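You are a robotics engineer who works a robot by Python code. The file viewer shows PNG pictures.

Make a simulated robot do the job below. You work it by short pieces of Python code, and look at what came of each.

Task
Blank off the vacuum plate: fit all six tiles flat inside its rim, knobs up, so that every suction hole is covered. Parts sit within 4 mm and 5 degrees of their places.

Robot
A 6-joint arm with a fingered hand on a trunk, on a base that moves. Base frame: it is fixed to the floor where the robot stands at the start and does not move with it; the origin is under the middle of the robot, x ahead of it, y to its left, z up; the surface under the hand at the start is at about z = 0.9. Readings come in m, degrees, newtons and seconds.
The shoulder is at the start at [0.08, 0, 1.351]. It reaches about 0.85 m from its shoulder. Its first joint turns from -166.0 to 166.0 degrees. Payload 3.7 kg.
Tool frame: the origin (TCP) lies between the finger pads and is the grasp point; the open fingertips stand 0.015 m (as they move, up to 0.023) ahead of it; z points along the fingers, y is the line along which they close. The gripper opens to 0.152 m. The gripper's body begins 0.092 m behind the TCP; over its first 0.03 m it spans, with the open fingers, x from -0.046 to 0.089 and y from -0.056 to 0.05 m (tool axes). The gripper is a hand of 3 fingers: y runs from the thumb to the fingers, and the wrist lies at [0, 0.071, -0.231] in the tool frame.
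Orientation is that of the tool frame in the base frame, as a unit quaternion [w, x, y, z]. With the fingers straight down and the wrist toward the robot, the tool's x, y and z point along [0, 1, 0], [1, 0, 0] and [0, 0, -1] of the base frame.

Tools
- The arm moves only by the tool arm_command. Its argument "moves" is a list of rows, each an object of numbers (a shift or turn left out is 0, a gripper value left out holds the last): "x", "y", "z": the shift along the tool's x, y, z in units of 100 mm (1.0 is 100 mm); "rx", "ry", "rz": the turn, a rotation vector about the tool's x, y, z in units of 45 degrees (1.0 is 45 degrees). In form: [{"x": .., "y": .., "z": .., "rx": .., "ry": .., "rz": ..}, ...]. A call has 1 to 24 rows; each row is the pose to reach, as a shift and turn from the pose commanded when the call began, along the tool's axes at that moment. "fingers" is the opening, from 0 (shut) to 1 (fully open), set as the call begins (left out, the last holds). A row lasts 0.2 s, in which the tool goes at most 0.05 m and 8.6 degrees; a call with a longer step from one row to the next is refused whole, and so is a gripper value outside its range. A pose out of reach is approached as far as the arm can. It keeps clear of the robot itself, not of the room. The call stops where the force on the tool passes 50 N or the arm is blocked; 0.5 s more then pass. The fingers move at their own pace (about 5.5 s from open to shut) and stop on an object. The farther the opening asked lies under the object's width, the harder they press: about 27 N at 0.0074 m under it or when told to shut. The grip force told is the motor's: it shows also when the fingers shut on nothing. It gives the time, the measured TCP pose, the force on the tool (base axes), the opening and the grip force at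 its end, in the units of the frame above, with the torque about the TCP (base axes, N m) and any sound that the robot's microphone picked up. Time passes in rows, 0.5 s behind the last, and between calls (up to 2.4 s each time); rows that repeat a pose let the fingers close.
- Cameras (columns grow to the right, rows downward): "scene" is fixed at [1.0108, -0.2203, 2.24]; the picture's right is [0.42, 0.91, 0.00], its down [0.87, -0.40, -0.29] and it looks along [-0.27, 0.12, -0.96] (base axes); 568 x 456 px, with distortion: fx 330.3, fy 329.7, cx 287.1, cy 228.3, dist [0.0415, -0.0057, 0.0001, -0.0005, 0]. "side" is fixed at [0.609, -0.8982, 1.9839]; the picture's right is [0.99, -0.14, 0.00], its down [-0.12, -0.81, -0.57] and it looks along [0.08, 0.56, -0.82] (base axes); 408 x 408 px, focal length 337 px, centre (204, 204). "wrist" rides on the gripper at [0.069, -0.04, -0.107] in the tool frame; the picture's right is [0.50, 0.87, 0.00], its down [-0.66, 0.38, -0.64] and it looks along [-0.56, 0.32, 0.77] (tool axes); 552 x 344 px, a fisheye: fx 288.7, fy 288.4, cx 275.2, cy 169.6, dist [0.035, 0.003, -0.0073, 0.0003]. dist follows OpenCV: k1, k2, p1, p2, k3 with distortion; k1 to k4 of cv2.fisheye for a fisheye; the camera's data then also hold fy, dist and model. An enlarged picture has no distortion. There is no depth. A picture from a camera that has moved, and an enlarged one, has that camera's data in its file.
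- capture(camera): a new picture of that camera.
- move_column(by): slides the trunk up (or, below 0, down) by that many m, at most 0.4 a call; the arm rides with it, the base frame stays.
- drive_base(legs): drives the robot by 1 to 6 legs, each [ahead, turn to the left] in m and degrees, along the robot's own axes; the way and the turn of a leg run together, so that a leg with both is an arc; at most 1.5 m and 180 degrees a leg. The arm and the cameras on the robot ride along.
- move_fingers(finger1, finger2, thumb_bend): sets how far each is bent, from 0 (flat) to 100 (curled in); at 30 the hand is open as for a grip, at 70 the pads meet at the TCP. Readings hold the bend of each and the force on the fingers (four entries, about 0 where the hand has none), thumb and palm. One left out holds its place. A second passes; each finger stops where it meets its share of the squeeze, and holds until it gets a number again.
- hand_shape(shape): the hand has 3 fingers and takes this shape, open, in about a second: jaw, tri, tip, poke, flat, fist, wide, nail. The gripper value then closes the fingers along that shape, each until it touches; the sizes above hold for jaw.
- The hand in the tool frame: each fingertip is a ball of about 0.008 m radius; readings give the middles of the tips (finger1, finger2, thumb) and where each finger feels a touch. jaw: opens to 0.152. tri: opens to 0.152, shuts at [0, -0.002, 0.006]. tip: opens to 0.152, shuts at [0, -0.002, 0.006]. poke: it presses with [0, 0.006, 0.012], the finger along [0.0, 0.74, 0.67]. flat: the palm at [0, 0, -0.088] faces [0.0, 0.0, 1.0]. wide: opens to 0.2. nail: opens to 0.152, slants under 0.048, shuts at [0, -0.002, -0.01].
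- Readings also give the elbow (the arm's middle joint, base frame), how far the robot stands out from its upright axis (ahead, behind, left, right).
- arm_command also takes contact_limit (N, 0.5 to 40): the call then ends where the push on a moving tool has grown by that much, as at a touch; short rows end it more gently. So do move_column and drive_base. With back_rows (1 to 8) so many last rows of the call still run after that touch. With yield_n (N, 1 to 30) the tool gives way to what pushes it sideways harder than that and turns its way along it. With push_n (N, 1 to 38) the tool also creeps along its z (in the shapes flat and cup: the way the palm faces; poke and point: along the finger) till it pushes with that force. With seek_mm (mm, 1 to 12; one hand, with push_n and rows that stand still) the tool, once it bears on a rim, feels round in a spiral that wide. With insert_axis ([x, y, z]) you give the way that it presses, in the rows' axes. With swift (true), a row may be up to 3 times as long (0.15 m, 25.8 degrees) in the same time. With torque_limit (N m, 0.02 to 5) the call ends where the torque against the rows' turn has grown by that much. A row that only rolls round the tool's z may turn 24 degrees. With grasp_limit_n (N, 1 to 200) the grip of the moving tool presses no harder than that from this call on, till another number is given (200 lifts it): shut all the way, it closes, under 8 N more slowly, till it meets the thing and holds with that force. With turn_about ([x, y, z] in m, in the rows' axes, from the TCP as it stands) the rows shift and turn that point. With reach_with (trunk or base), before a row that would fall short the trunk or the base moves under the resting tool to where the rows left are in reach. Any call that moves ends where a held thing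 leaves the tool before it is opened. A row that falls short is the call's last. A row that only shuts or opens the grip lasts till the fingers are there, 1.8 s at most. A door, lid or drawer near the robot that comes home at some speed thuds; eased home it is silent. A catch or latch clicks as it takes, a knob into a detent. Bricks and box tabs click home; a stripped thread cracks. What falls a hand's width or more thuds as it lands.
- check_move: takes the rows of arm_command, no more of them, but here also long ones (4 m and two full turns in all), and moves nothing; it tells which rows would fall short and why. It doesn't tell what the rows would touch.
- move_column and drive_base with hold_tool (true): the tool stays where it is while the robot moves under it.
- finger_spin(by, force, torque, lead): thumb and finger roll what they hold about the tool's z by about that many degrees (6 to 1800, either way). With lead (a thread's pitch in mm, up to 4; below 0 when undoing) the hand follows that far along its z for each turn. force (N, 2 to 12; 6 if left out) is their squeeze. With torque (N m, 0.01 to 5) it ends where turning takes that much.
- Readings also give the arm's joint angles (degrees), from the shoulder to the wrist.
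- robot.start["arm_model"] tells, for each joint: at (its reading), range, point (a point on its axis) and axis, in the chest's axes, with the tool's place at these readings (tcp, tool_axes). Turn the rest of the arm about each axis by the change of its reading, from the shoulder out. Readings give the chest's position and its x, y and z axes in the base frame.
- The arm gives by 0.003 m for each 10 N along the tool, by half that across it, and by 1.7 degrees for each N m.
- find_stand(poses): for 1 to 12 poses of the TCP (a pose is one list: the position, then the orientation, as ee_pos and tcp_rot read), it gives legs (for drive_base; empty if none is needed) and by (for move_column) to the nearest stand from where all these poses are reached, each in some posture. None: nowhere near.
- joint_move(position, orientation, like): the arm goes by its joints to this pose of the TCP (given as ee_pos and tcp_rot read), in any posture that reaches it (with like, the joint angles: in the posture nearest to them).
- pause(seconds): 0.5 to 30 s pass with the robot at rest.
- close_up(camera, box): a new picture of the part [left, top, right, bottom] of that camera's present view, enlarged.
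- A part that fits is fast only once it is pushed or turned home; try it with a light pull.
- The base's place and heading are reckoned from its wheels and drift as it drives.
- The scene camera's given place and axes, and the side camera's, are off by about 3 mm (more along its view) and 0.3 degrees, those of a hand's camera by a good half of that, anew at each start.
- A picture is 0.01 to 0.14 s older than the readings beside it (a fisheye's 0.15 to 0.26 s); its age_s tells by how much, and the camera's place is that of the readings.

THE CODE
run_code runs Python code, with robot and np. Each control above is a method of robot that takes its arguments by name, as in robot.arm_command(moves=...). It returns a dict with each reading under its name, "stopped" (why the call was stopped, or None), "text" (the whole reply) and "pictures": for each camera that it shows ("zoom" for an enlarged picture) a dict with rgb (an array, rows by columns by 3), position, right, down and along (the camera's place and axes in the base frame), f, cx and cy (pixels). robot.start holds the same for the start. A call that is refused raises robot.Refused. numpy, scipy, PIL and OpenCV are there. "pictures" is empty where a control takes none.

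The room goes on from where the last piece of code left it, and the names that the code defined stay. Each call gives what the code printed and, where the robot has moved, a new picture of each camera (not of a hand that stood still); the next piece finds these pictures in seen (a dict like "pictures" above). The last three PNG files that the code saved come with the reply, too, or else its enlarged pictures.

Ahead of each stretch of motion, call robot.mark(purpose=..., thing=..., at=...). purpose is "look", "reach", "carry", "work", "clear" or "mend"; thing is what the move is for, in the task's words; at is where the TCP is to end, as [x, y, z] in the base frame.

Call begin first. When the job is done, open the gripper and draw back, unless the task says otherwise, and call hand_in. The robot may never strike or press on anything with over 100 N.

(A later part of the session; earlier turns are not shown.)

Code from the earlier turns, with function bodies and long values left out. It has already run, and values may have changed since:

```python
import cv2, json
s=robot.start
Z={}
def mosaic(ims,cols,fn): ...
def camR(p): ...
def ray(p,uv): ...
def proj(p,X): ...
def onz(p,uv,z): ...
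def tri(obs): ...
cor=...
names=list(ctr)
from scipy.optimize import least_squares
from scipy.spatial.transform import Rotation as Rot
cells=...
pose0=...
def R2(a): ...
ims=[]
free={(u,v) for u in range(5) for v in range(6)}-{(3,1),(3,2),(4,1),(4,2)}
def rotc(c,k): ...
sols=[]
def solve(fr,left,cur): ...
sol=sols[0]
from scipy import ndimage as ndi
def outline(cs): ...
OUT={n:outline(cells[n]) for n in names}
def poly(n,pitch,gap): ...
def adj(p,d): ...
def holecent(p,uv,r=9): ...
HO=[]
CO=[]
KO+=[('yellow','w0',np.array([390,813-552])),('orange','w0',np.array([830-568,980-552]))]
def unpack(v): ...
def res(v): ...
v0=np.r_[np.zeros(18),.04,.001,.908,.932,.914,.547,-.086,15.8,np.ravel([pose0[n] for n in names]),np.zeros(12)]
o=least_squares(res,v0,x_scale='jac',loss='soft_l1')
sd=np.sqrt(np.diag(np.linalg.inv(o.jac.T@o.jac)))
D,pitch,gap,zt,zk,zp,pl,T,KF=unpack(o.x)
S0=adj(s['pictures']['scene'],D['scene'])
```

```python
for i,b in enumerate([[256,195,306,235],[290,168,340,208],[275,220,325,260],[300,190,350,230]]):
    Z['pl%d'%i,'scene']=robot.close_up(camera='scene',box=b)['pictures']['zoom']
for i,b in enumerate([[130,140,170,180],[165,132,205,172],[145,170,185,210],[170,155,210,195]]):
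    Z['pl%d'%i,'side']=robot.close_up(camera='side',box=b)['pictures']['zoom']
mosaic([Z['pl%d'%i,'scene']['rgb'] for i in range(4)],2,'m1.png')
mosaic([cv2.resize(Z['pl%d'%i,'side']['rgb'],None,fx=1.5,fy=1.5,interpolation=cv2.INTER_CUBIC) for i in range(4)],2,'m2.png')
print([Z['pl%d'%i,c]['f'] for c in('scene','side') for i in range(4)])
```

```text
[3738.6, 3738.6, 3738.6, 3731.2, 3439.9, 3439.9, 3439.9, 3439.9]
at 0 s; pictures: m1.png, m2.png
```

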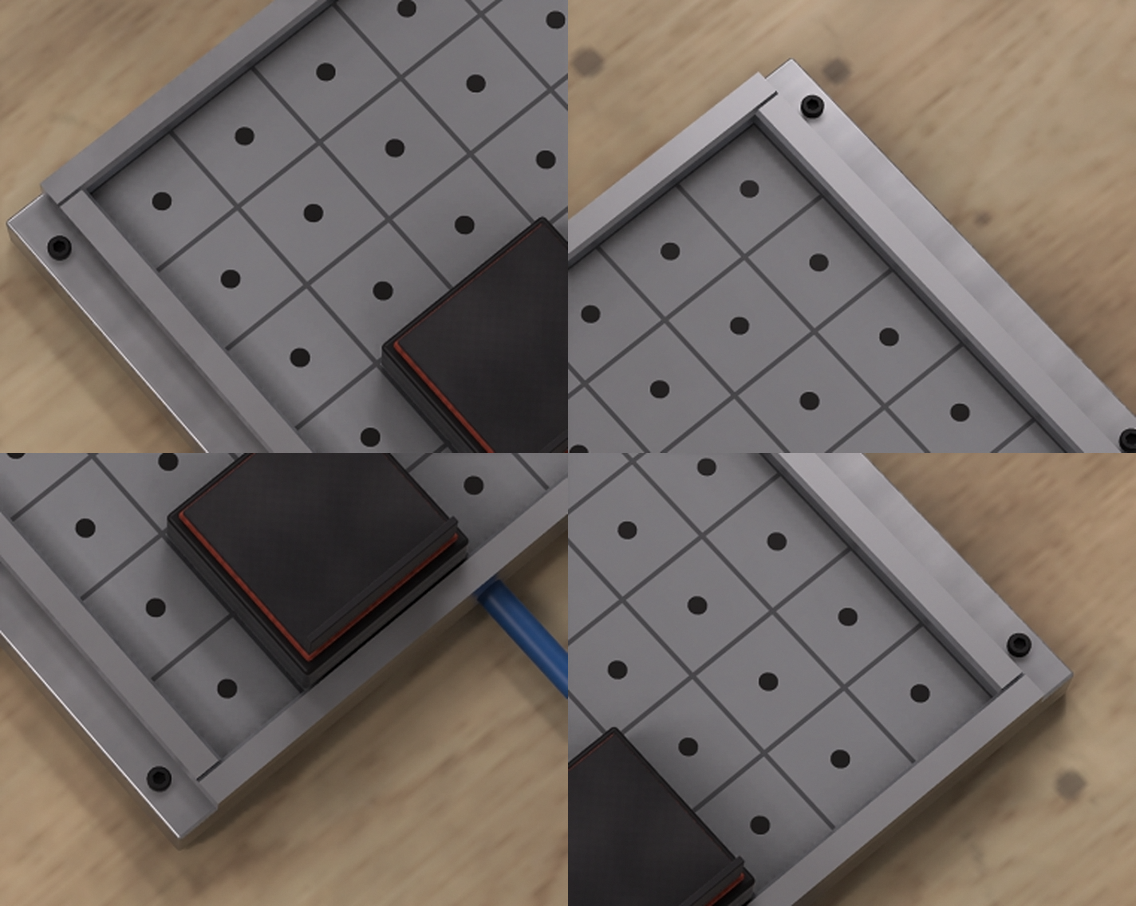

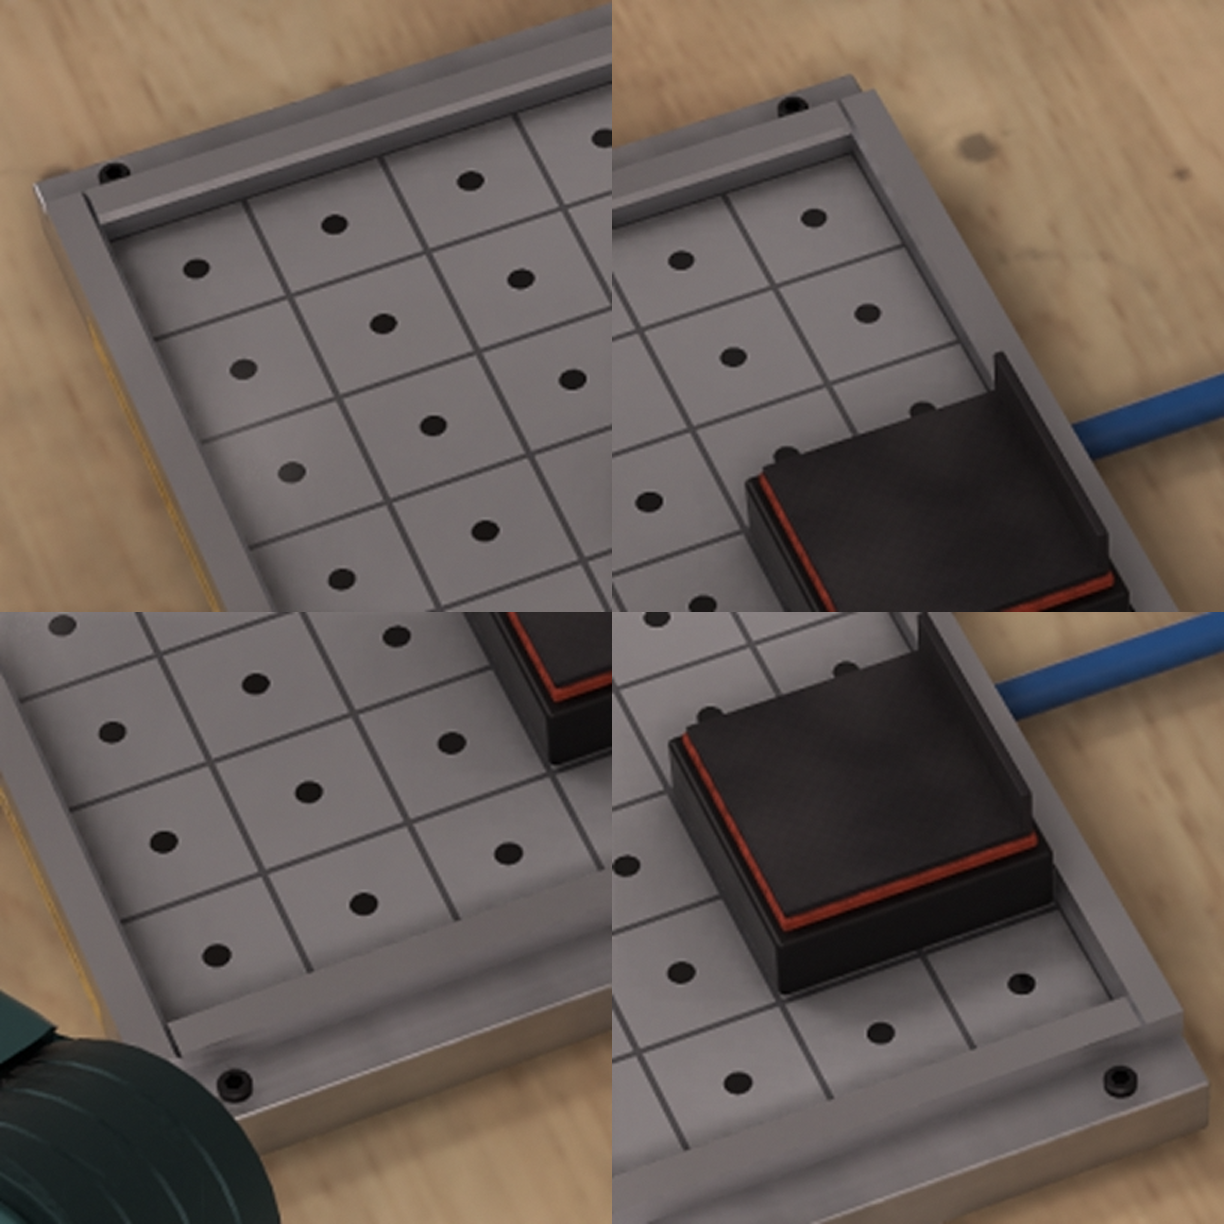

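```python
def toP(X,pl=pl): 
    X=np.atleast_2d(X);return np.c_[(X[:,:2]-pl[:2])@R2(pl[2]),X[:,2]]
def A(k): return adj(Z[k],D[k[1]])
print('floor corners',toP(onz(A(('pl1','scene')),(757-568,123),zp)),toP(onz(A(('pl1','side')),((853-612)/1.5,154/1.5),zp)))
print('block bottom',toP(onz(A(('pl3','side')),[((782-612)/1.5,(993-612)/1.5),((1053-612)/1.5,(902-612)/1.5)],zp)))
print('rim top',toP(tri([(A(('pl1','scene')),(760-568,72)),(A(('pl0','side')),(46/1.5,203/1.5))])[0]))
print('rim top',toP(tri([(A(('pl2','scene')),(218,803-453)),(A(('pl3','side')),((1180-612)/1.5,(1015-612)/1.5))])[0]))
print('block top',toP(tri([(A(('pl2','scene')),(182,512-453)),(A(('pl3','side')),((787-612)/1.5,(912-612)/1.5))])[0]))
print('block fin',toP(tri([(A(('pl2','scene')),(311,644-453)),(A(('pl3','side')),((1026-612)/1.5,(797-612)/1.5))])[0]))
AM=s['arm_model'];JI=[0,1,3,4,5,6]
Jat=np.array(AM['at'])[JI];Jr=np.array(AM['range'])[JI];Jp=np.array(AM['point'])[JI];Ja=np.array(AM['axis'])[JI];Ja/=np.linalg.norm(Ja,axis=1)[:,None]
def rod(a,t):
    K=np.array([[0,-a[2],a[1]],[a[2],0,-a[0]],[-a[1],a[0],0]]);return np.eye(3)+np.sin(t)*K+(1-np.cos(t))*K@K
def fk(q,full=False):
    R=np.eye(3);t=np.zeros(3);pts=[];ax=[]
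    for i in range(6):
        pts.append(R@Jp[i]+t);ax.append(R@Ja[i])
        Ri=rod(Ja[i],np.radians(q[i]-Jat[i]));t=t+R@(Jp[i]-Ri@Jp[i]);R=R@Ri
    p=R@AM['tcp']+t;Rt=R@np.array(AM['tool_axes']).T
    return (p,Rt,np.array(pts),np.array(ax)) if full else (p,Rt)
def Rdown(yaw):  # yaw = heading of tool y in the base frame
    a=np.radians(yaw);y=np.array([np.cos(a),np.sin(a),0]);z=np.array([0,0,-1.]);return np.c_[np.cross(y,z),y,z]
def Rz(a): return Rot.from_euler('z',a,degrees=True).as_matrix()
def ik(p,R,base,zc,q0,it=40):
    pc=Rz(base[2]).T@(np.array(p)-[base[0],base[1],zc]);Rc=Rz(base[2]).T@R;q=np.array(q0,float)
    for _ in range(it):
        pp,RR,pts,ax=fk(q,True);e=np.r_[pc-pp,0.3*Rot.from_matrix(Rc@RR.T).as_rotvec()]
        if np.linalg.norm(e)<1e-4:break
        J=np.r_[np.cross(ax,pp-pts).T,0.3*ax.T];dq=np.degrees(np.linalg.solve(J.T@J+1e-4*np.eye(6),J.T@e))
        dq*=min(1,25/np.abs(dq).max());q=np.clip(q+dq,Jr[:,0],Jr[:,1])
    return q,np.linalg.norm(e)
def ikbest(p,R,base,zc):
    d=Rz(base[2]).T@(np.array(p)-[base[0],base[1],zc]);a=-np.degrees(np.arctan2(d[1],d[0]-.08));out=[]
    for j6 in(-130,0,130):
        q,e=ik(p,R,base,zc,[a,50,60,0,-70,j6])
        if e<1e-3 and not any(np.abs(q-o_).max()<2 for o_ in out): out.append(q)
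    return out
def marg(q): return np.minimum(q-Jr[:,0],Jr[:,1]-q).min()
TG={n:np.r_[R2(pl[2])@np.array(sol[n][0])*.04+pl[:2],pl[2]+90*sol[n][1]] for n in names};print(TG)
for zc in(1.351,1.28):
  print(zc)
  for yaw in range(-180,180,30):
    print(yaw,[np.round(q) for q in ikbest([.58,0,.95],Rdown(yaw),(0,0,0),zc)])
```

```text
floor corners [[-0.0185  0.2212  0.9206]] [[0.1804 0.2187 0.9206]]
block bottom [[0.1022 0.0223 0.9206]
 [0.1798 0.0214 0.9206]]
rim top [[-0.0314  0.2335  0.9281]]
rim top [[ 0.1926 -0.0313  0.9265]]
block top [[0.1061 0.0251 0.9492]]
block fin [[0.1751 0.0264 0.96  ]]
{'blue': array([ 0.5438,  0.069 , 16.117 ]), 'red': array([ 0.566 , -0.0079, 16.117 ]), 'green': array([  0.5933,   0.0417, 106.117 ]), 'yellow': array([ 0.6479,  0.1407, 16.117 ]), 'orange': array([  0.5497,  -0.0958, 106.117 ]), 'white': array([  0.665 ,  -0.0625, 196.117 ])}
1.351
-180 []
-150 [array([  5.,  30.,  92.,  21., -87., 151.])]
-120 [array([  8.,  34.,  84.,  37., -98., 124.])]
-90 [array([   8.,   41.,   71.,   43., -112.,   99.])]
-60 []
-30 []
0 []
30 []
60 []
90 [array([  -8.,   41.,   71.,  -43., -112.,  -99.])]
120 [array([  -7.,   34.,   84.,  -37.,  -98., -125.])]
150 [array([  -5.,   30.,   92.,  -21.,  -87., -151.])]
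1.28
-180 []
-150 [array([  5.,  36.,  98.,  22., -99., 156.])]
-120 [array([   8.,   40.,   90.,   39., -108.,  132.])]
-90 []
-60 []
-30 []
0 []
30 []
60 []
90 []
120 [array([  -7.,   40.,   90.,  -38., -108., -132.])]
150 [array([  -5.,   36.,   98.,  -22.,  -99., -156.])]
at 0 s; pictures: none, as the robot has not moved
```

```python
import time
t0=time.time()
def ikall(p,R,base,zc):
    d=Rz(base[2]).T@(np.array(p)-[base[0],base[1],zc]);a=-np.degrees(np.arctan2(d[1],d[0]-.08));out=[]
    for j4,j5 in((0,-70),(120,40),(-120,40)):
      for j6 in(-130,0,130):
        q,e=ik(p,R,base,zc,[a,50,60,j4,j5,j6],25)
        if e<1e-3 and not any(np.abs(q-o_).max()<3 for o_ in out): out.append(q)
    return out
for zc in(1.40,1.475):
  for r in(.40,.47,.52,.57,.62,.67):
    print('zc',zc,'x',r,end=': ')
    for yaw in range(0,181,20):
        L=ikbest([r,0,.94],Rdown(min(yaw,170)),(0,0,0),zc)
        print(yaw,[(int(q[2]),int(q[4])) for q in L],end=' ')
    print()
print(time.time()-t0)
```

```text
zc 1.4 x 0.4: 0 [] 20 [] 40 [] 60 [] 80 [] 100 [(114, -115)] 120 [(119, -103)] 140 [(123, -93)] 160 [(126, -86)] 180 [(126, -83)] 
zc 1.4 x 0.47: 0 [] 20 [] 40 [] 60 [] 80 [] 100 [(99, -110)] 120 [(105, -99)] 140 [(109, -90)] 160 [(112, -83)] 180 [(113, -81)] 
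zc 1.4 x 0.52: 0 [] 20 [] 40 [] 60 [] 80 [] 100 [(86, -105)] 120 [(93, -95)] 140 [(98, -86)] 160 [(101, -80)] 180 [(102, -78)] 
zc 1.4 x 0.57: 0 [] 20 [] 40 [] 60 [] 80 [(61, -109)] 100 [(70, -100)] 120 [(78, -90)] 140 [(85, -81)] 160 [(89, -75)] 180 [(90, -73)] 
zc 1.4 x 0.62: 0 [] 20 [] 40 [] 60 [] 80 [(28, -95)] 100 [(48, -91)] 120 [(60, -83)] 140 [(68, -75)] 160 [(73, -69)] 180 [(74, -67)] 
zc 1.4 x 0.67: 0 [] 20 [] 40 [] 60 [] 80 [] 100 [] 120 [(26, -69)] 140 [(45, -64)] 160 [(52, -59)] 180 [(54, -58)] 
zc 1.475 x 0.4: 0 [] 20 [] 40 [] 60 [] 80 [(96, -114)] 100 [(101, -103)] 120 [(106, -91)] 140 [(110, -79)] 160 [(112, -69)] 180 [(113, -66)] 
zc 1.475 x 0.47: 0 [] 20 [] 40 [] 60 [] 80 [(80, -109)] 100 [(86, -98)] 120 [(92, -87)] 140 [(97, -76)] 160 [(100, -68)] 180 [(100, -65)] 
zc 1.475 x 0.52: 0 [] 20 [] 40 [] 60 [(55, -112)] 80 [(64, -104)] 100 [(72, -94)] 120 [(79, -83)] 140 [(85, -73)] 160 [(88, -65)] 180 [(89, -63)] 
zc 1.475 x 0.57: 0 [] 20 [] 40 [] 60 [] 80 [(39, -94)] 100 [(53, -87)] 120 [(63, -77)] 140 [(71, -68)] 160 [(75, -60)] 180 [(76, -58)] 
zc 1.475 x 0.62: 0 [] 20 [] 40 [] 60 [] 80 [] 100 [] 120 [(38, -68)] 140 [(51, -60)] 160 [(57, -53)] 180 [(59, -51)] 
zc 1.475 x 0.67: 0 [] 20 [] 40 [] 60 [] 80 [] 100 [] 120 [] 140 [] 160 [(20, -36)] 180 [(26, -36)] 
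2.2945263385772705
at 0 s; pictures: none, as the robot has not moved
```

```python
Z['und','w0']=robot.close_up(camera='wrist',box=[150,0,400,300])['pictures']['zoom']
Z['base','scene']=robot.close_up(camera='scene',box=[195,110,305,210])['pictures']['zoom']
Z['base','side']=robot.close_up(camera='side',box=[0,190,135,325])['pictures']['zoom']
Z['edge','side']=robot.close_up(camera='side',box=[60,240,228,408])['pictures']['zoom']
TA=16.1
def fromT(n,t,z=None):
    p=R2(TA)@[n,t];return p if z is None else np.r_[p,z]
im=Z['und','w0']['rgb'].copy()
for n_,z_,col in((.45,0,(255,0,0)),(.55,0,(0,255,0)),(.5,.3,(0,0,255))):
    for t_ in np.arange(-1.2,0.2,.1):
        uv=proj(A(('und','w0')),fromT(n_,t_,z_))[0];cv2.circle(im,tuple(int(q) for q in uv),2,col,-1)
mosaic([im,Z['base','scene']['rgb'],Z['base','side']['rgb'],Z['edge','side']['rgb']],2,'m1.png')
print(onz(S0,[(160,110),(0,215),(78,0)],0.8)[:,:2]@R2(TA),onz(S0,[(158,155),(0,255)],0.0)[:,:2]@R2(TA))
```

```text
[[-0.3219 -0.2966]
 [-0.3104 -1.1556]
 [-1.1978 -0.2389]] [[-0.6878 -0.4244]
 [-0.7245 -1.6558]]
at 0 s; pictures: m1.png
```

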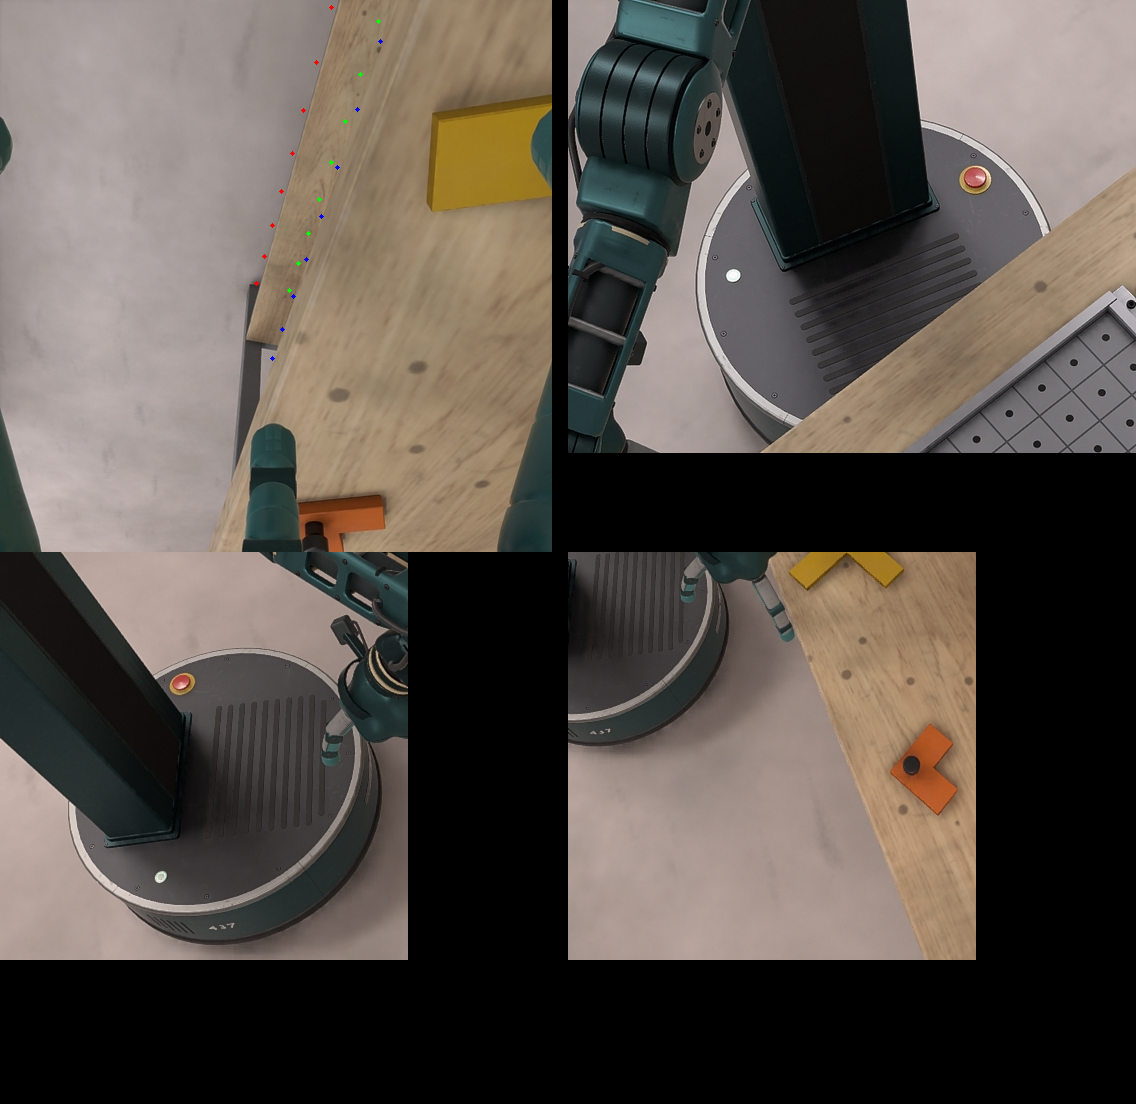

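```python
def toT(X): X=np.atleast_2d(X);return np.c_[X[:,:2]@R2(TA),X[:,2]]
c=A(('und','w0'))
print('leg foot',toT(onz(c,[(250,284),(259,285)],0)))
for z_ in(.15,.2,.25,.3,.35):
    print(z_,toT(onz(c,[(336,0),(296,150),(259,285),(248,333),(247,341)],z_))[:,:2].ravel())
print('edge',toT(onz(c,[(415,0),(330,220),(217,530)],.9)))
for u,v in[((975-568,177),(181,682-552)),((733-568,275),(160,877-552)),((782-568,268),(179,835-552)),((940-568,205),(191,713-552)),((752-568,200),(104,843-552))]:
    print(tri([(A(('base','scene')),u),(A(('base','side')),v)]))
Z['leg','w0']=robot.close_up(camera='wrist',box=[235,120,305,230])['pictures']['zoom']
print(robot.find_stand(poses=[[1.034,-.588,.93,*np.roll(Rot.from_matrix(Rdown(-140)).as_quat(),1)]]))
print(robot.find_stand(poses=[[.773,.488,.93,*np.roll(Rot.from_matrix(Rdown(-140)).as_quat(),1)]]))
```

```text
leg foot [[ 0.4302 -1.2052  0.    ]
 [ 0.4569 -1.2023  0.    ]]
0.15 [ 0.4364 -0.477   0.4381 -0.7396  0.438  -1.0949  0.4439 -1.264   0.4472 -1.2947]
0.2 [ 0.4302 -0.4739  0.4318 -0.7226  0.4317 -1.0591  0.4372 -1.2192  0.4404 -1.2483]
0.25 [ 0.4239 -0.4708  0.4255 -0.7056  0.4254 -1.0232  0.4306 -1.1745  0.4337 -1.2019]
0.3 [ 0.4177 -0.4677  0.4192 -0.6886  0.4191 -0.9874  0.424  -1.1297  0.4269 -1.1555]
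0.35 [ 0.4115 -0.4646  0.4129 -0.6716  0.4128 -0.9516  0.4174 -1.0849  0.4201 -1.1091]
edge [[ 0.3701 -0.4238  0.9   ]
 [ 0.368  -0.5125  0.9   ]
 [ 0.366  -0.8398  0.9   ]]
(array([-0.0822,  0.1897,  0.2555]), [np.float64(0.0005733358808952736), np.float64(0.0005733358808952163)])
(array([-0.0841, -0.1966,  0.2473]), [np.float64(0.0008272573735072491), np.float64(0.000827257373507304)])
(array([-0.0558, -0.1283,  0.2606]), [np.float64(0.0012168598760248892), np.float64(0.0012168598760249)])
(array([-0.0626,  0.1242,  0.2471]), [np.float64(0.0018329945433759394), np.float64(0.0018329945433758822)])
(array([-0.1805, -0.127 ,  0.262 ]), [np.float64(0.0021358420555335983), np.float64(0.002135842055533737)])
{'stopped': None, 'text': 'legs: [[0.0, -65.6], [0.9062, 0.0], [0.0, 65.6]]\nby: -0.2', 'legs': [[0.0, -65.6], [0.9062, 0.0], [0.0, 65.6]], 'by': -0.2, 'pictures': {}}
{'stopped': None, 'text': 'legs: [[0.0, 65.6], [0.9062, 0.0], [0.0, -80.6]]\nby: 0.0', 'legs': [[0.0, 65.6], [0.9062, 0.0], [0.0, -80.6]], 'by': 0.0, 'pictures': {}}
at 0 s; pictures: scene, wrist, side, 036_zoom.png
```

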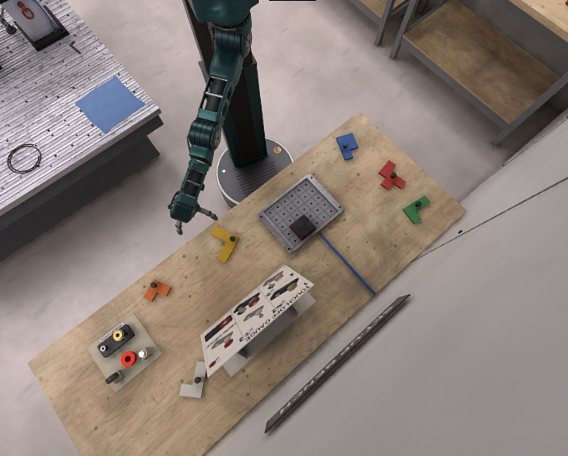

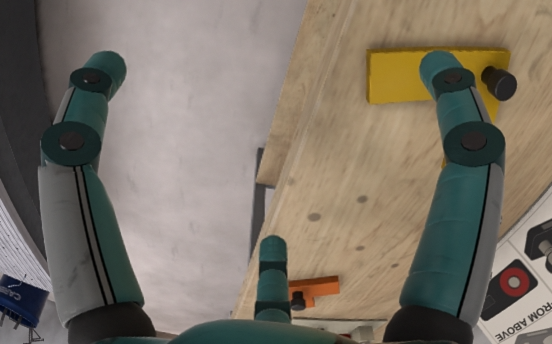

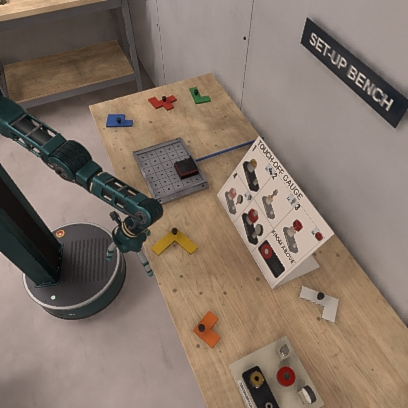

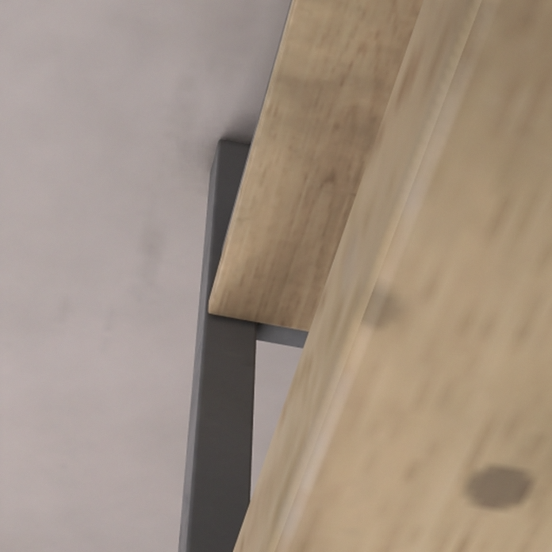

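```python
P0=np.array(AM['tcp'])+[0,0,1.351];R0=Rot.from_matrix(np.array(AM['tool_axes']).T).as_matrix()
w=s['pictures']['wrist'];MNT_p=R0.T@(w['position']-P0);MNT_R=camR(w)@R0;print(MNT_p,MNT_R)
def toolfromcam(p):
    R=camR(p).T@MNT_R;return p['position']-R@MNT_p,R
CMD=[P0.copy(),R0.copy()]
def rows_of(poses,ref=None):
    p0,R0_=ref or CMD;rows=[]
    for p,R in poses:
        d=R0_.T@(p-p0)*10;r=Rot.from_matrix(R0_.T@R).as_rotvec(degrees=True)/45
        rows.append(dict(zip(('x','y','z','rx','ry','rz'),map(float,np.r_[d,r]))))
    return rows
def ang(Ra,Rb): return np.degrees(Rot.from_matrix(Ra.T@Rb).magnitude())
def timed(f,vmax=.045,wmax=8.2,ramp=2.5,N=300,nmin=2):
    S=np.linspace(0,1,N);L=[f(x) for x in S]
    c=np.r_[0,np.cumsum([max(np.linalg.norm(a[0]-b[0])/vmax,ang(a[1],b[1])/wmax,1e-9) for a,b in zip(L,L[1:])])]
    n=nmin
    while True:
        k=np.arange(n)+.5;v=np.minimum(1,np.minimum(k,n-k)/ramp)
        if v.sum()>=c[-1]:break
        n+=1
    return [f(x) for x in np.interp(np.cumsum(v)/v.sum()*c[-1],c,S)]
def standT(n,t,h): return (*fromT(n,t),h+TA)
def show(lbl,p,yaw,base,zcs):
    print(lbl,round(yaw),[(zc,[np.round(q).astype(int).tolist() for q in ikbest(p,Rdown(yaw),base,zc)]) for zc in zcs])
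SA=standT(.135,.21,20);SM=standT(.09,-.36,-90);SB=standT(.13,-.76,-25);SM2=standT(.09,-.28,-90)
dth={n:(TG[n][2]-T[n][2]+180)%360-180 for n in names}
for n,yaw,b1,b2,z1_,z2_ in[('yellow',-155,(0,0,0),SA,[1.351],[1.351]),('blue',-153,SA,SA,[1.351,1.4],[1.351,1.4]),('red',-147,SA,SA,[1.351],[1.351,1.25]),('green',-152,SA,SM,[1.2,1.25],[1.2,1.25]),('white',-122,SB,SM2,[1.2,1.25],[1.35,1.4]),('orange',90,SM2,SM2,[1.35,1.4],[1.35,1.4])]:
    show(n+' pick',[*T[n][:2],.938],yaw,b1,z1_);show('   up',[*T[n][:2],1.01],yaw,b1,z1_)
    show('   up',[*TG[n][:2],1.01],yaw+dth[n],b2,z2_);show('   place',[*TG[n][:2],.958],yaw+dth[n],b2,z2_)
pH=np.r_[T['yellow'][:2],.98];RH=Rdown(-155)
q1=ikbest(pH,RH,(0,0,0),1.351)[0]
def jpath(q0,q1,base,zc,bump,pa,pb):
    def g(x):
        p,R=fk(q0+(q1-q0)*x+bump*np.sin(np.pi*x));return Rz(base[2])@p+[base[0],base[1],zc],Rz(base[2])@Rot.from_matrix(R).as_matrix()
    a=g(0);b=g(1);ea=pa[0]-a[0];eb=pb[0]-b[0];ra=Rot.from_matrix(pa[1]@a[1].T).as_rotvec();rb=Rot.from_matrix(pb[1]@b[1].T).as_rotvec()
    def f(x):
        p,R=g(x);return p+ea*(1-x)+eb*x,Rot.from_rotvec(ra*(1-x)+rb*x).as_matrix()@R
    return f
f=jpath(Jat,q1,(0,0,0),1.351,np.array([0,-5,0,0,0,0]),CMD,(pH,RH));L=timed(f,wmax=8.3)
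for p,R in L: print(p,round(np.degrees(np.arccos(min(1,-R[2,2]))),1),round(min((p+R@np.array(t_))[2] for t_ in s['fingertips']),3))
print(len(L),robot.check_move(moves=rows_of(L))['text'])
```

```text
[ 0.069  -0.0399 -0.1069] [[ 0.5012  0.8653  0.0021]
 [-0.6613  0.3846 -0.644 ]
 [-0.5581  0.3214  0.765 ]]
yellow pick -155 [(1.351, [[35, 50, 50, 34, -79, 120]])]
   up -155 [(1.351, [[35, 53, 60, 34, -90, 127]])]
   up -178 [(1.351, [[55, 38, 90, 13, -90, 164]])]
   place -178 [(1.351, [[55, 34, 86, 13, -82, 162]])]
blue pick -153 [(1.351, [[31, -8, 143, 14, -97, 165]]), (1.4, [[31, -13, 135, 14, -84, 162]])]
   up -153 [(1.351, []), (1.4, [[31, -5, 146, 14, -103, 166]])]
   up -130 [(1.351, []), (1.4, [[73, 32, 90, 44, -112, 114]])]
   place -130 [(1.351, [[73, 32, 90, 44, -112, 114]]), (1.4, [[73, 29, 84, 42, -105, 108]])]
red pick -147 [(1.351, [[18, 29, 91, 10, -81, 167]])]
   up -147 [(1.351, [[18, 34, 98, 10, -93, 169]])]
   up -156 [(1.351, [[78, 42, 83, 37, -103, 130]]), (1.25, [[78, 52, 87, 40, -114, 140]])]
   place -156 [(1.351, [[78, 38, 79, 36, -96, 125]]), (1.25, [[78, 46, 86, 38, -108, 135]])]
green pick -152 [(1.2, [[20, 73, 32, 8, -66, 168]]), (1.25, [[20, 71, 25, 9, -57, 166]])]
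   up -152 [(1.2, [[20, 80, 32, 8, -72, 169]]), (1.25, [[20, 75, 33, 8, -69, 168]])]
   up -54 [(1.2, [[-116, 72, 52, 43, -112, 117]]), (1.25, [[-116, 66, 53, 42, -108, 114]])]
   place -54 [(1.2, [[-116, 66, 53, 42, -108, 113]]), (1.25, [[-116, 62, 51, 41, -104, 109]])]
white pick -122 [(1.2, [[-15, 68, 44, 31, -85, 133]]), (1.25, [[-15, 64, 40, 31, -80, 129]])]
   up -122 [(1.2, [[-15, 75, 44, 31, -91, 136]]), (1.25, [[-15, 70, 45, 31, -88, 134]])]
   up -255 [(1.35, []), (1.4, [[-109, 55, 44, -40, -110, -80]])]
   place -255 [(1.35, [[-109, 55, 43, -40, -110, -79]]), (1.4, [[-109, 58, 27, -38, -99, -71]])]
orange pick 90 [(1.35, [[-46, 42, 66, -35, -87, -123]]), (1.4, [[-46, 41, 57, -35, -79, -117]])]
   up 90 [(1.35, [[-46, 46, 74, -35, -97, -129]]), (1.4, [[-46, 43, 69, -35, -90, -125]])]
   up 155 [(1.35, [[-114, 29, 110, -40, -114, -139]]), (1.4, [[-114, 24, 106, -38, -106, -133]])]
   place 155 [(1.35, [[-114, 23, 106, -38, -106, -132]]), (1.4, [[-114, 20, 100, -36, -98, -127]])]
[ 0.465 -0.383  0.985] 1.1 0.978
[ 0.4729 -0.3866  0.9775] 4.3 0.967
[ 0.4847 -0.3921  0.9663] 9.2 0.951
[ 0.4948 -0.397   0.9568] 13.8 0.935
[ 0.5034 -0.4011  0.949 ] 17.8 0.922
[ 0.5103 -0.4043  0.9426] 21.4 0.911
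[ 0.516  -0.4065  0.9376] 24.4 0.901
[ 0.5204 -0.4077  0.9338] 26.9 0.893
[ 0.5239 -0.4078  0.9311] 28.9 0.887
[ 0.5268 -0.4067  0.9294] 30.2 0.883
[ 0.5293 -0.4042  0.9285] 31.0 0.88
[ 0.5318 -0.4003  0.9285] 31.1 0.88
[ 0.5344 -0.395   0.9293] 30.6 0.881
[ 0.5375 -0.3881  0.9308] 29.5 0.884
[ 0.5413 -0.3797  0.9332] 27.7 0.89
[ 0.546  -0.3697  0.9364] 25.3 0.897
[ 0.5517 -0.3582  0.9407] 22.3 0.906
[ 0.5585 -0.3451  0.9461] 18.6 0.916
[ 0.5665 -0.3305  0.9528] 14.4 0.929
[ 0.5754 -0.3145  0.961 ] 9.7 0.944
[ 0.5852 -0.2973  0.9708] 4.5 0.96
[ 0.5913 -0.2864  0.9776] 1.2 0.97
[ 0.5934 -0.2827  0.98  ] 0.0 0.974
23 every row is in reach
fingertips at the last pose, as now bent (base frame): [[0.586, -0.367, 0.974], [0.524, -0.234, 0.974], [0.67, -0.247, 0.974]]
at 0 s; pictures: scene, wrist, side
```

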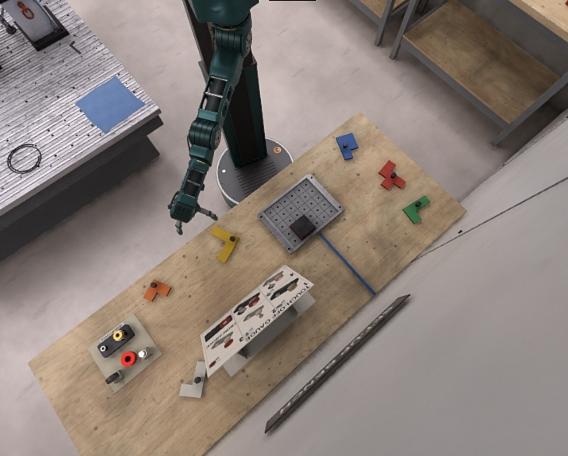

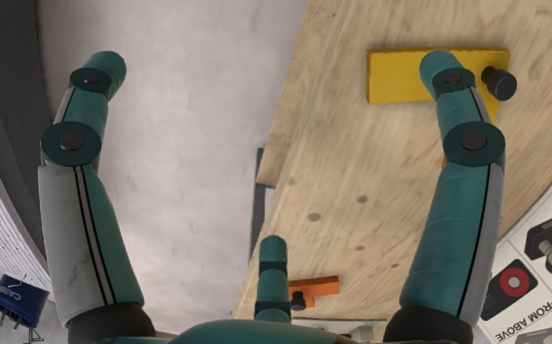

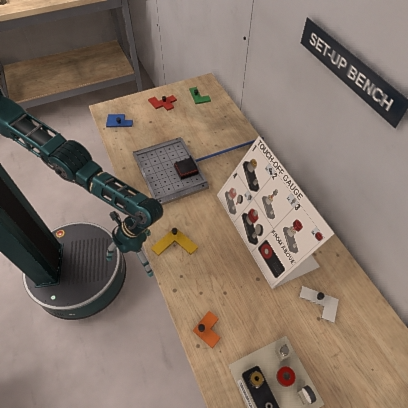

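```python
pH=np.r_[T['yellow'][:2],.975];RH=Rdown(-155)
q1=ikbest(pH,RH,(0,0,0),1.351)[0]
f=jpath(Jat,q1,(0,0,0),1.351,np.array([0,2,5,0,0,0]),CMD,(pH,RH));L=timed(f,wmax=8.3)
for p,R in L: print(p,round(np.degrees(np.arccos(min(1,-R[2,2]))),1),round(min((p+R@np.array(t_))[2] for t_ in s['fingertips']),3))
print(len(L),robot.check_move(moves=rows_of(L))['text'])
```

```text
[ 0.4661 -0.384   0.9877] 1.3 0.98
[ 0.4774 -0.3909  0.9883] 5.0 0.977
[ 0.4954 -0.4019  0.991 ] 10.9 0.973
[ 0.512  -0.4121  0.9952] 16.5 0.97
[ 0.527  -0.4214  1.0007] 21.7 0.968
[ 0.5402 -0.4295  1.0069] 26.4 0.968
[ 0.5516 -0.4362  1.0133] 30.6 0.968
[ 0.5611 -0.4414  1.0194] 34.1 0.969
[ 0.5687 -0.4448  1.0247] 36.9 0.97
[ 0.5745 -0.4462  1.0287] 38.9 0.971
[ 0.5788 -0.4457  1.0312] 40.1 0.972
[ 0.5817 -0.4429  1.0319] 40.4 0.973
[ 0.5836 -0.438   1.0307] 39.9 0.973
[ 0.5846 -0.4307  1.0276] 38.6 0.973
[ 0.5852 -0.4212  1.0229] 36.4 0.972
[ 0.5854 -0.4094  1.0169] 33.5 0.971
[ 0.5856 -0.3955  1.0099] 29.9 0.97
[ 0.586  -0.3796  1.0024] 25.8 0.969
[ 0.5866 -0.3619  0.995 ] 21.1 0.968
[ 0.5877 -0.3426  0.9881] 16.0 0.967
[ 0.5893 -0.322   0.9821] 10.6 0.967
[ 0.5913 -0.3004  0.9775] 4.8 0.968
[ 0.5929 -0.2871  0.9755] 1.2 0.968
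[ 0.5934 -0.2827  0.975 ] 0.0 0.969
24 every row is in reach
fingertips at the last pose, as now bent (base frame): [[0.586, -0.367, 0.969], [0.524, -0.234, 0.969], [0.67, -0.247, 0.969]]
at 0 s; pictures: scene, wrist, side
```

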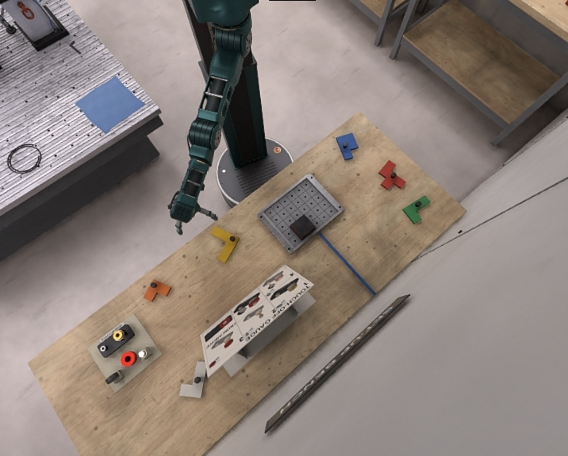

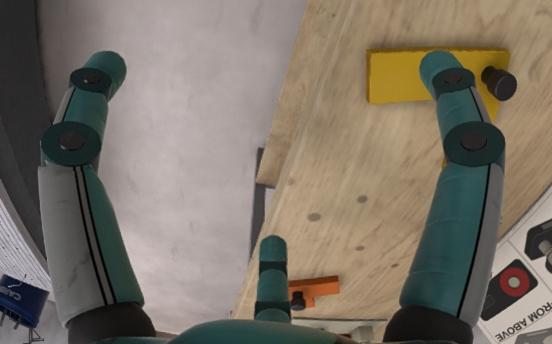

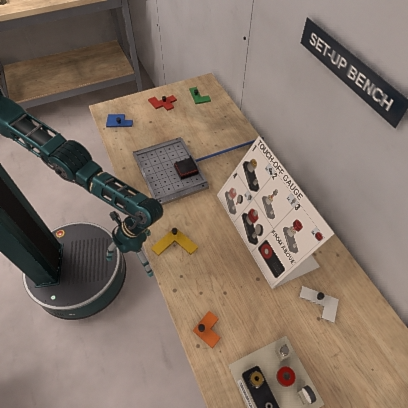

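```python
LAST={}
def brief(r):
    global LAST;LAST=r
    print({k:r.get(k) for k in('stopped','time_s','ee_pos','contact_force','wrist_torque','opening','gripper_force','finger forces','fingertips','joint angles','robot x, y, heading','chest position')})
def run(L,**kw):
    r=robot.arm_command(moves=rows_of(L),**kw);brief(r)
    if r['stopped'] is None: CMD[0],CMD[1]=L[-1][0].copy(),L[-1][1].copy()
    else: print('STOPPED',r['text'])
    return r
robot.mark(purpose='reach',thing='yellow tile',at=[*map(float,pH[:2]),.938])
r=run(L,fingers=0.30);print(r['text'])
W1=robot.capture(camera='wrist')['pictures']['wrist'];print(toolfromcam(W1),CMD)
```

```text
{'stopped': None, 'time_s': 5.2, 'ee_pos': [0.5933, -0.2847, 0.9733], 'contact_force': [-0.2, 0.6, 0.1], 'wrist_torque': [0.02, 0.0, 0.02], 'opening': 0.0449, 'gripper_force': 0.0, 'finger forces': [0.0, 0.1, 0.0, 0.0, 0.1, 0.1], 'fingertips': [[0.0258, 0.014, 0.0055], [-0.0264, 0.0146, 0.0059], [-0.0004, -0.0312, 0.0061]], 'joint angles': [34.8, 51.1, 0.0, 55.5, 33.8, -85.0, 123.6], 'robot x, y, heading': [0.0001, 0.0003, 0.2], 'chest position': [0.0, -0.0014, 1.3509]}
time_s: 5.2
ee_pos: [0.5933, -0.2847, 0.9733]
tcp_rot: [0.001, 0.845, -0.535, -0.001]
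contact_force: [-0.2, 0.6, 0.1]
wrist_torque: [0.02, 0.0, 0.02]
opening: 0.0449
gripper_force: 0.0
shape: jaw
bend: [58.0, 58.0, 58.0]
finger forces: [0.0, 0.1, 0.0, 0.0, 0.1, 0.1]
fingertips: [[0.0258, 0.014, 0.0055], [-0.0264, 0.0146, 0.0059], [-0.0004, -0.0312, 0.0061]]
joint angles: [34.8, 51.1, 0.0, 55.5, 33.8, -85.0, 123.6]
elbow: [0.3159, -0.164, 1.163]
joints allow a turn about the tool's z of: [40.0, -30.0]
trunk travel left (down, up): [-0.711, 0.129]
robot x, y, heading: [0.0001, 0.0003, 0.2]
stands out: [0.687, 0.268, 0.304, 0.371]
chest position: [0.0, -0.0014, 1.3509]
chest axes: [[1.0, 0.0, 0.0], [0.0, 1.0, 0.0001], [0.0, -0.0001, 1.0]]
(array([ 0.5936, -0.2837,  0.9743]), array([[ 0.4238, -0.9058, -0.0051],
       [-0.9058, -0.4238, -0.0018],
       [-0.0005,  0.0054, -1.    ]])) [array([ 0.5934, -0.2827,  0.975 ]), array([[ 0.4226, -0.9063,  0.    ],
       [-0.9063, -0.4226, -0.    ],
       [ 0.    ,  0.    , -1.    ]])]
at 5 s; pictures: scene, wrist, side
```

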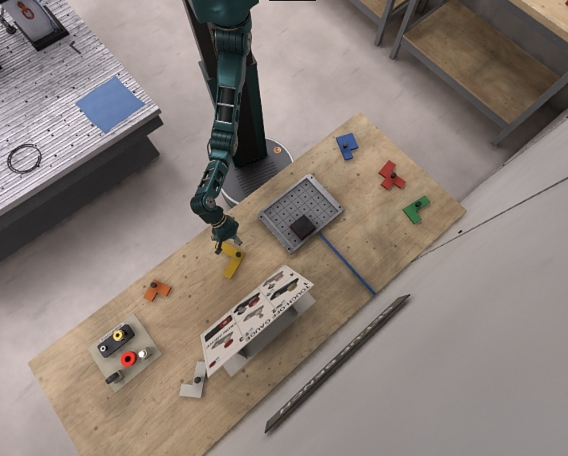

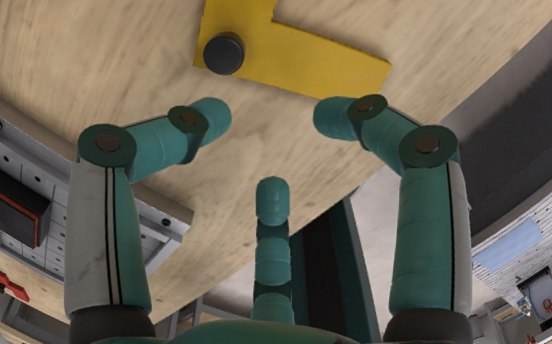

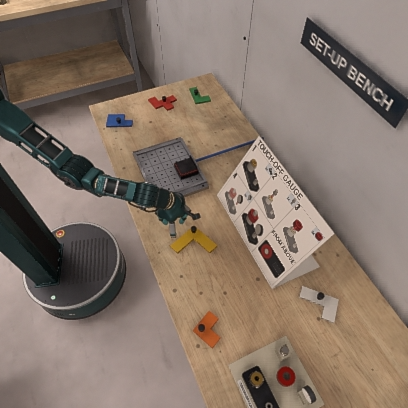

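```python
def zoomat(cam,X,hw,hh=None):
    full=robot.capture(camera=cam)['pictures'][cam];H,W=full['rgb'].shape[:2]
    u,v=proj(adj(full,D[cam]) if cam!='wrist' else full,X)[0];hh=hh or hw
    b=[max(0,u-hw),max(0,v-hh),min(W,u+hw),min(H,v+hh)]
    return robot.close_up(camera=cam,box=[int(round(x)) for x in b])['pictures']['zoom']
sc=robot.capture(camera='scene')['pictures']['scene']
X=onz(adj(sc,D['scene']),(239,255),.934)[0];print(X)
a=zoomat('scene',X-[0,.03,.02],38,30);b=zoomat('side',X-[0,.03,.02],30)
c=robot.close_up(camera='wrist',box=[170,0,410,150])['pictures']['zoom']
df=np.abs(sc['rgb'].astype(int)-s['pictures']['scene']['rgb']).clip(0,85).astype(np.uint8)*3
mosaic([a['rgb'],b['rgb'],c['rgb'],df],2,'m1.png');print(c['rgb'].shape,c['f'],c['cx'],c['cy'])
```

```text
[ 0.6693 -0.283   0.934 ]
(552, 552, 3) 557.1 237.4 492.7
at 5 s; pictures: m1.png
```

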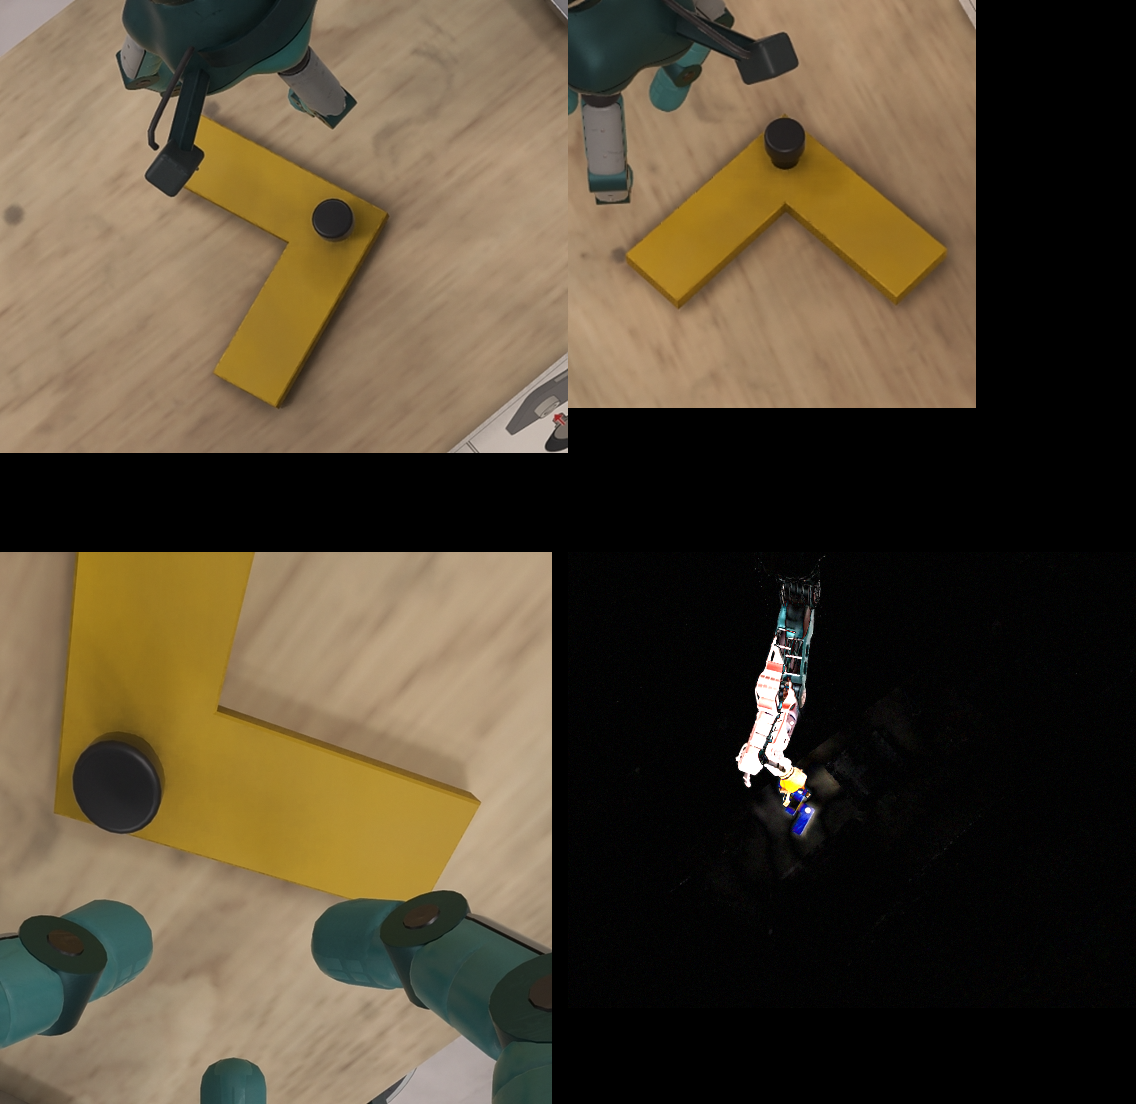

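```python
GAP=.0007;TH=.010;KH=.024;KR=.011
WD=np.zeros(6)  # wrist mount correction, tool frame
def wadj(p,d=None):
    d=WD if d is None else d;_,R=toolfromcam(p);return adj(p,np.r_[R@d[:3],R@d[3:]])
def pose6(v):  # x,y,z,yaw,tilt about base x, tilt about base y
    return np.array(v[:3]),Rot.from_rotvec([v[4],v[5],0],degrees=True).as_matrix()@Rz(v[3])
def samp(img,uv):
    return np.stack([ndi.map_coordinates(img[...,c],[uv[...,1],uv[...,0]],order=1,mode='nearest') for c in range(3)],-1)
HUE={'blue':(218,16,.35),'red':(2,10,.45),'green':(130,22,.3),'yellow':(45,9,.6),'orange':(20,9,.6)}
def iscol(n,rgb):
    h=cv2.cvtColor(np.float32(rgb).reshape(-1,1,3)/255,cv2.COLOR_RGB2HSV).reshape(np.shape(rgb))
    if n=='white': return (h[...,1]<.17)&(h[...,2]>.5)
    c,w_,sm=HUE[n];return (np.abs((h[...,0]-c+180)%360-180)<w_)&(h[...,1]>sm)&(h[...,2]>.12)
def tile_edges(n,p,v,rng,step=.002,thr=2.5):
    # p corrected camera; returns model points, model tangents, measured pixels
    t,R=pose6(v);P=poly(n,.04,GAP);img=ndi.gaussian_filter(p['rgb'].astype(float),(.8,.8,0));H,W=img.shape[:2];M=[];Tn=[];UV=[]
    S=np.arange(-rng-1,rng+1.01,.25)
    for i in range(len(P)):
        a,b=P[i],P[(i+1)%len(P)];l=np.linalg.norm(b-a);d=np.r_[(b-a)/l,0];nn=np.array([d[1],-d[0],0])
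        m=np.r_[a,0]+np.arange(.003,l-.0025,step)[:,None]*d;X=m@R.T+t
        uv=proj(p,X);tg=proj(p,X+R@d*1e-3)-uv;tg/=np.linalg.norm(tg,axis=1)[:,None];nr=np.c_[tg[:,1],-tg[:,0]]
        nr*=np.sign(((proj(p,X+R@nn*1e-3)-uv)*nr).sum(1))[:,None]
        sw=((proj(p,X-R[:,2]*TH)-uv)*nr).sum(1)
        pr=samp(img,uv[:,None]+S[None,:,None]*nr[:,None]);g=np.linalg.norm(pr[:,4:]-pr[:,:-4],axis=2);Sg=S[2:-2];g=ndi.gaussian_filter1d(g,1.5,axis=1)
        for j in range(len(m)):
            if not(4<uv[j,0]<W-5 and 4<uv[j,1]<H-5) or (X[j]-p['position'])@p['along']<.02:continue
            pk=[k for k in range(1,len(Sg)-1) if g[j,k]>=g[j,k-1] and g[j,k]>g[j,k+1] and g[j,k]>max(thr,.2*g[j].max())]
            if not pk:continue
            mm=m[j].copy()
            if sw[j]>=4: k=pk[0] if rng>3 else min(pk,key=lambda k:abs(Sg[k]))
            else:
                k=max(pk,key=lambda k:g[j,k])
                if sw[j]>0: mm[2]=-TH
            den=g[j,k-1]-2*g[j,k]+g[j,k+1];s_=Sg[k]+.125*(g[j,k-1]-g[j,k+1])/den
            e=uv[j]+s_*nr[j]
            if not iscol(n,samp(img,np.array([e-(3+(sw[j] if 0<sw[j]<4 else 0))*nr[j]])))[0]:continue
            M.append(mm);Tn.append(d);UV.append(e)
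    return np.array(M).reshape(-1,3),np.array(Tn).reshape(-1,3),np.array(UV).reshape(-1,2)
def edge_res(p,v,E,dg=0):
    M,Tn,UV=E
    if len(M)==0:return np.zeros(0)
    t,R=pose6(v);X=(M+dg*np.c_[-Tn[:,1],Tn[:,0],0*Tn[:,0]])@R.T+t;uv=proj(p,X);tg=proj(p,X+Tn@R.T*1e-3)-uv;tg/=np.linalg.norm(tg,axis=1)[:,None]
    return (UV-uv)[:,0]*tg[:,1]-(UV-uv)[:,1]*tg[:,0]
def fit_tile(n,ps,v,freeidx=(0,1,3),rngs=(12,6,3,2),verbose=True):
    v=np.array(v,float);fi=list(freeidx)
    for rng in rngs:
        Es=[tile_edges(n,p,v,rng) for p in ps]
        def F(x):
            w_=v.copy();w_[fi]=x;return np.concatenate([edge_res(p,w_,E) for p,E in zip(ps,Es)])
        o=least_squares(F,v[fi],x_scale=np.array([1e-3,1e-3,1e-3,1,1,1])[fi],loss='cauchy',f_scale=max(.4,rng/5));v[fi]=o.x
    Es=[tuple(e[np.abs(edge_res(p,v,E))<1.2] for e in E) for p,E in zip(ps,Es)]
    if verbose: print(n,v,'pts',[len(E[0]) for E in Es],'of',len(o.fun),'med',round(float(np.median(np.abs(o.fun))),2))
    return v,Es
def draw_tile(n,p,v,E=None,im=None,sc=1,col=(0,255,255)):
    if im is None: im=cv2.resize(p['rgb'],None,fx=sc,fy=sc,interpolation=cv2.INTER_CUBIC)
    t,R=pose6(v);P=poly(n,.04,GAP)
    def pl_(X,c,cl=True): cv2.polylines(im,[np.round(np.clip((proj(p,X)+.5)*sc-.5,-5000,5000)*16).astype(np.int32)],cl,c,1,cv2.LINE_AA,4)
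    Q=np.concatenate([np.linspace(P[i],P[(i+1)%len(P)],10) for i in range(len(P))]);pl_(np.c_[Q,0*Q[:,0]]@R.T+t,col)
    a=np.linspace(0,2*np.pi,40)
    for h in(KH-.001,KH-.012): pl_(np.c_[KR*np.cos(a),KR*np.sin(a),0*a+h]@R.T+t,(255,255,0))
    if E is not None:
        for uv in E[2]: cv2.circle(im,tuple(np.round(((uv+.5)*sc-.5)*16).astype(int).tolist()),20,(255,0,255),-1,cv2.LINE_AA,4)
    return im
Z['y2','scene'],Z['y2','side'],Z['y2','w1']=a,b,c
v1,E1=fit_tile('yellow',[A(('y2','scene')),A(('y2','side'))],[.668,-.283,.911,38.8,0,0],(0,1,2,3))
v2,E2=fit_tile('yellow',[c],v1,(0,1,2,3),(20,12,6,3,2))
v3,E3=fit_tile('yellow',[c],v2,range(6),(3,2))
v4,E4=fit_tile('yellow',[W1],v2,(0,1,2,3),(3,2))
mosaic([draw_tile('yellow',A(('y2','scene')),v1,E1[0]),draw_tile('yellow',A(('y2','side')),v1,E1[1]),draw_tile('yellow',c,v2,E2[0]),draw_tile('yellow',W1,v4,E4[0])],2,'m1.png')
```

```text
yellow [ 0.6738 -0.2872  0.9336 34.6414  0.      0.    ] pts [1, 37] of 55 med 0.79
yellow [ 0.6843 -0.2715  0.9291 47.8629  0.      0.    ] pts [3] of 3 med 0.0
yellow [ 0.6845 -0.2716  0.9291 47.9779  0.0137 -0.0296] pts [1] of 1 med 0.0
yellow [ 0.6869 -0.3248  1.0562 32.7339  0.      0.    ] pts [1] of 1 med 0.0
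at 5 s; pictures: m1.png
```

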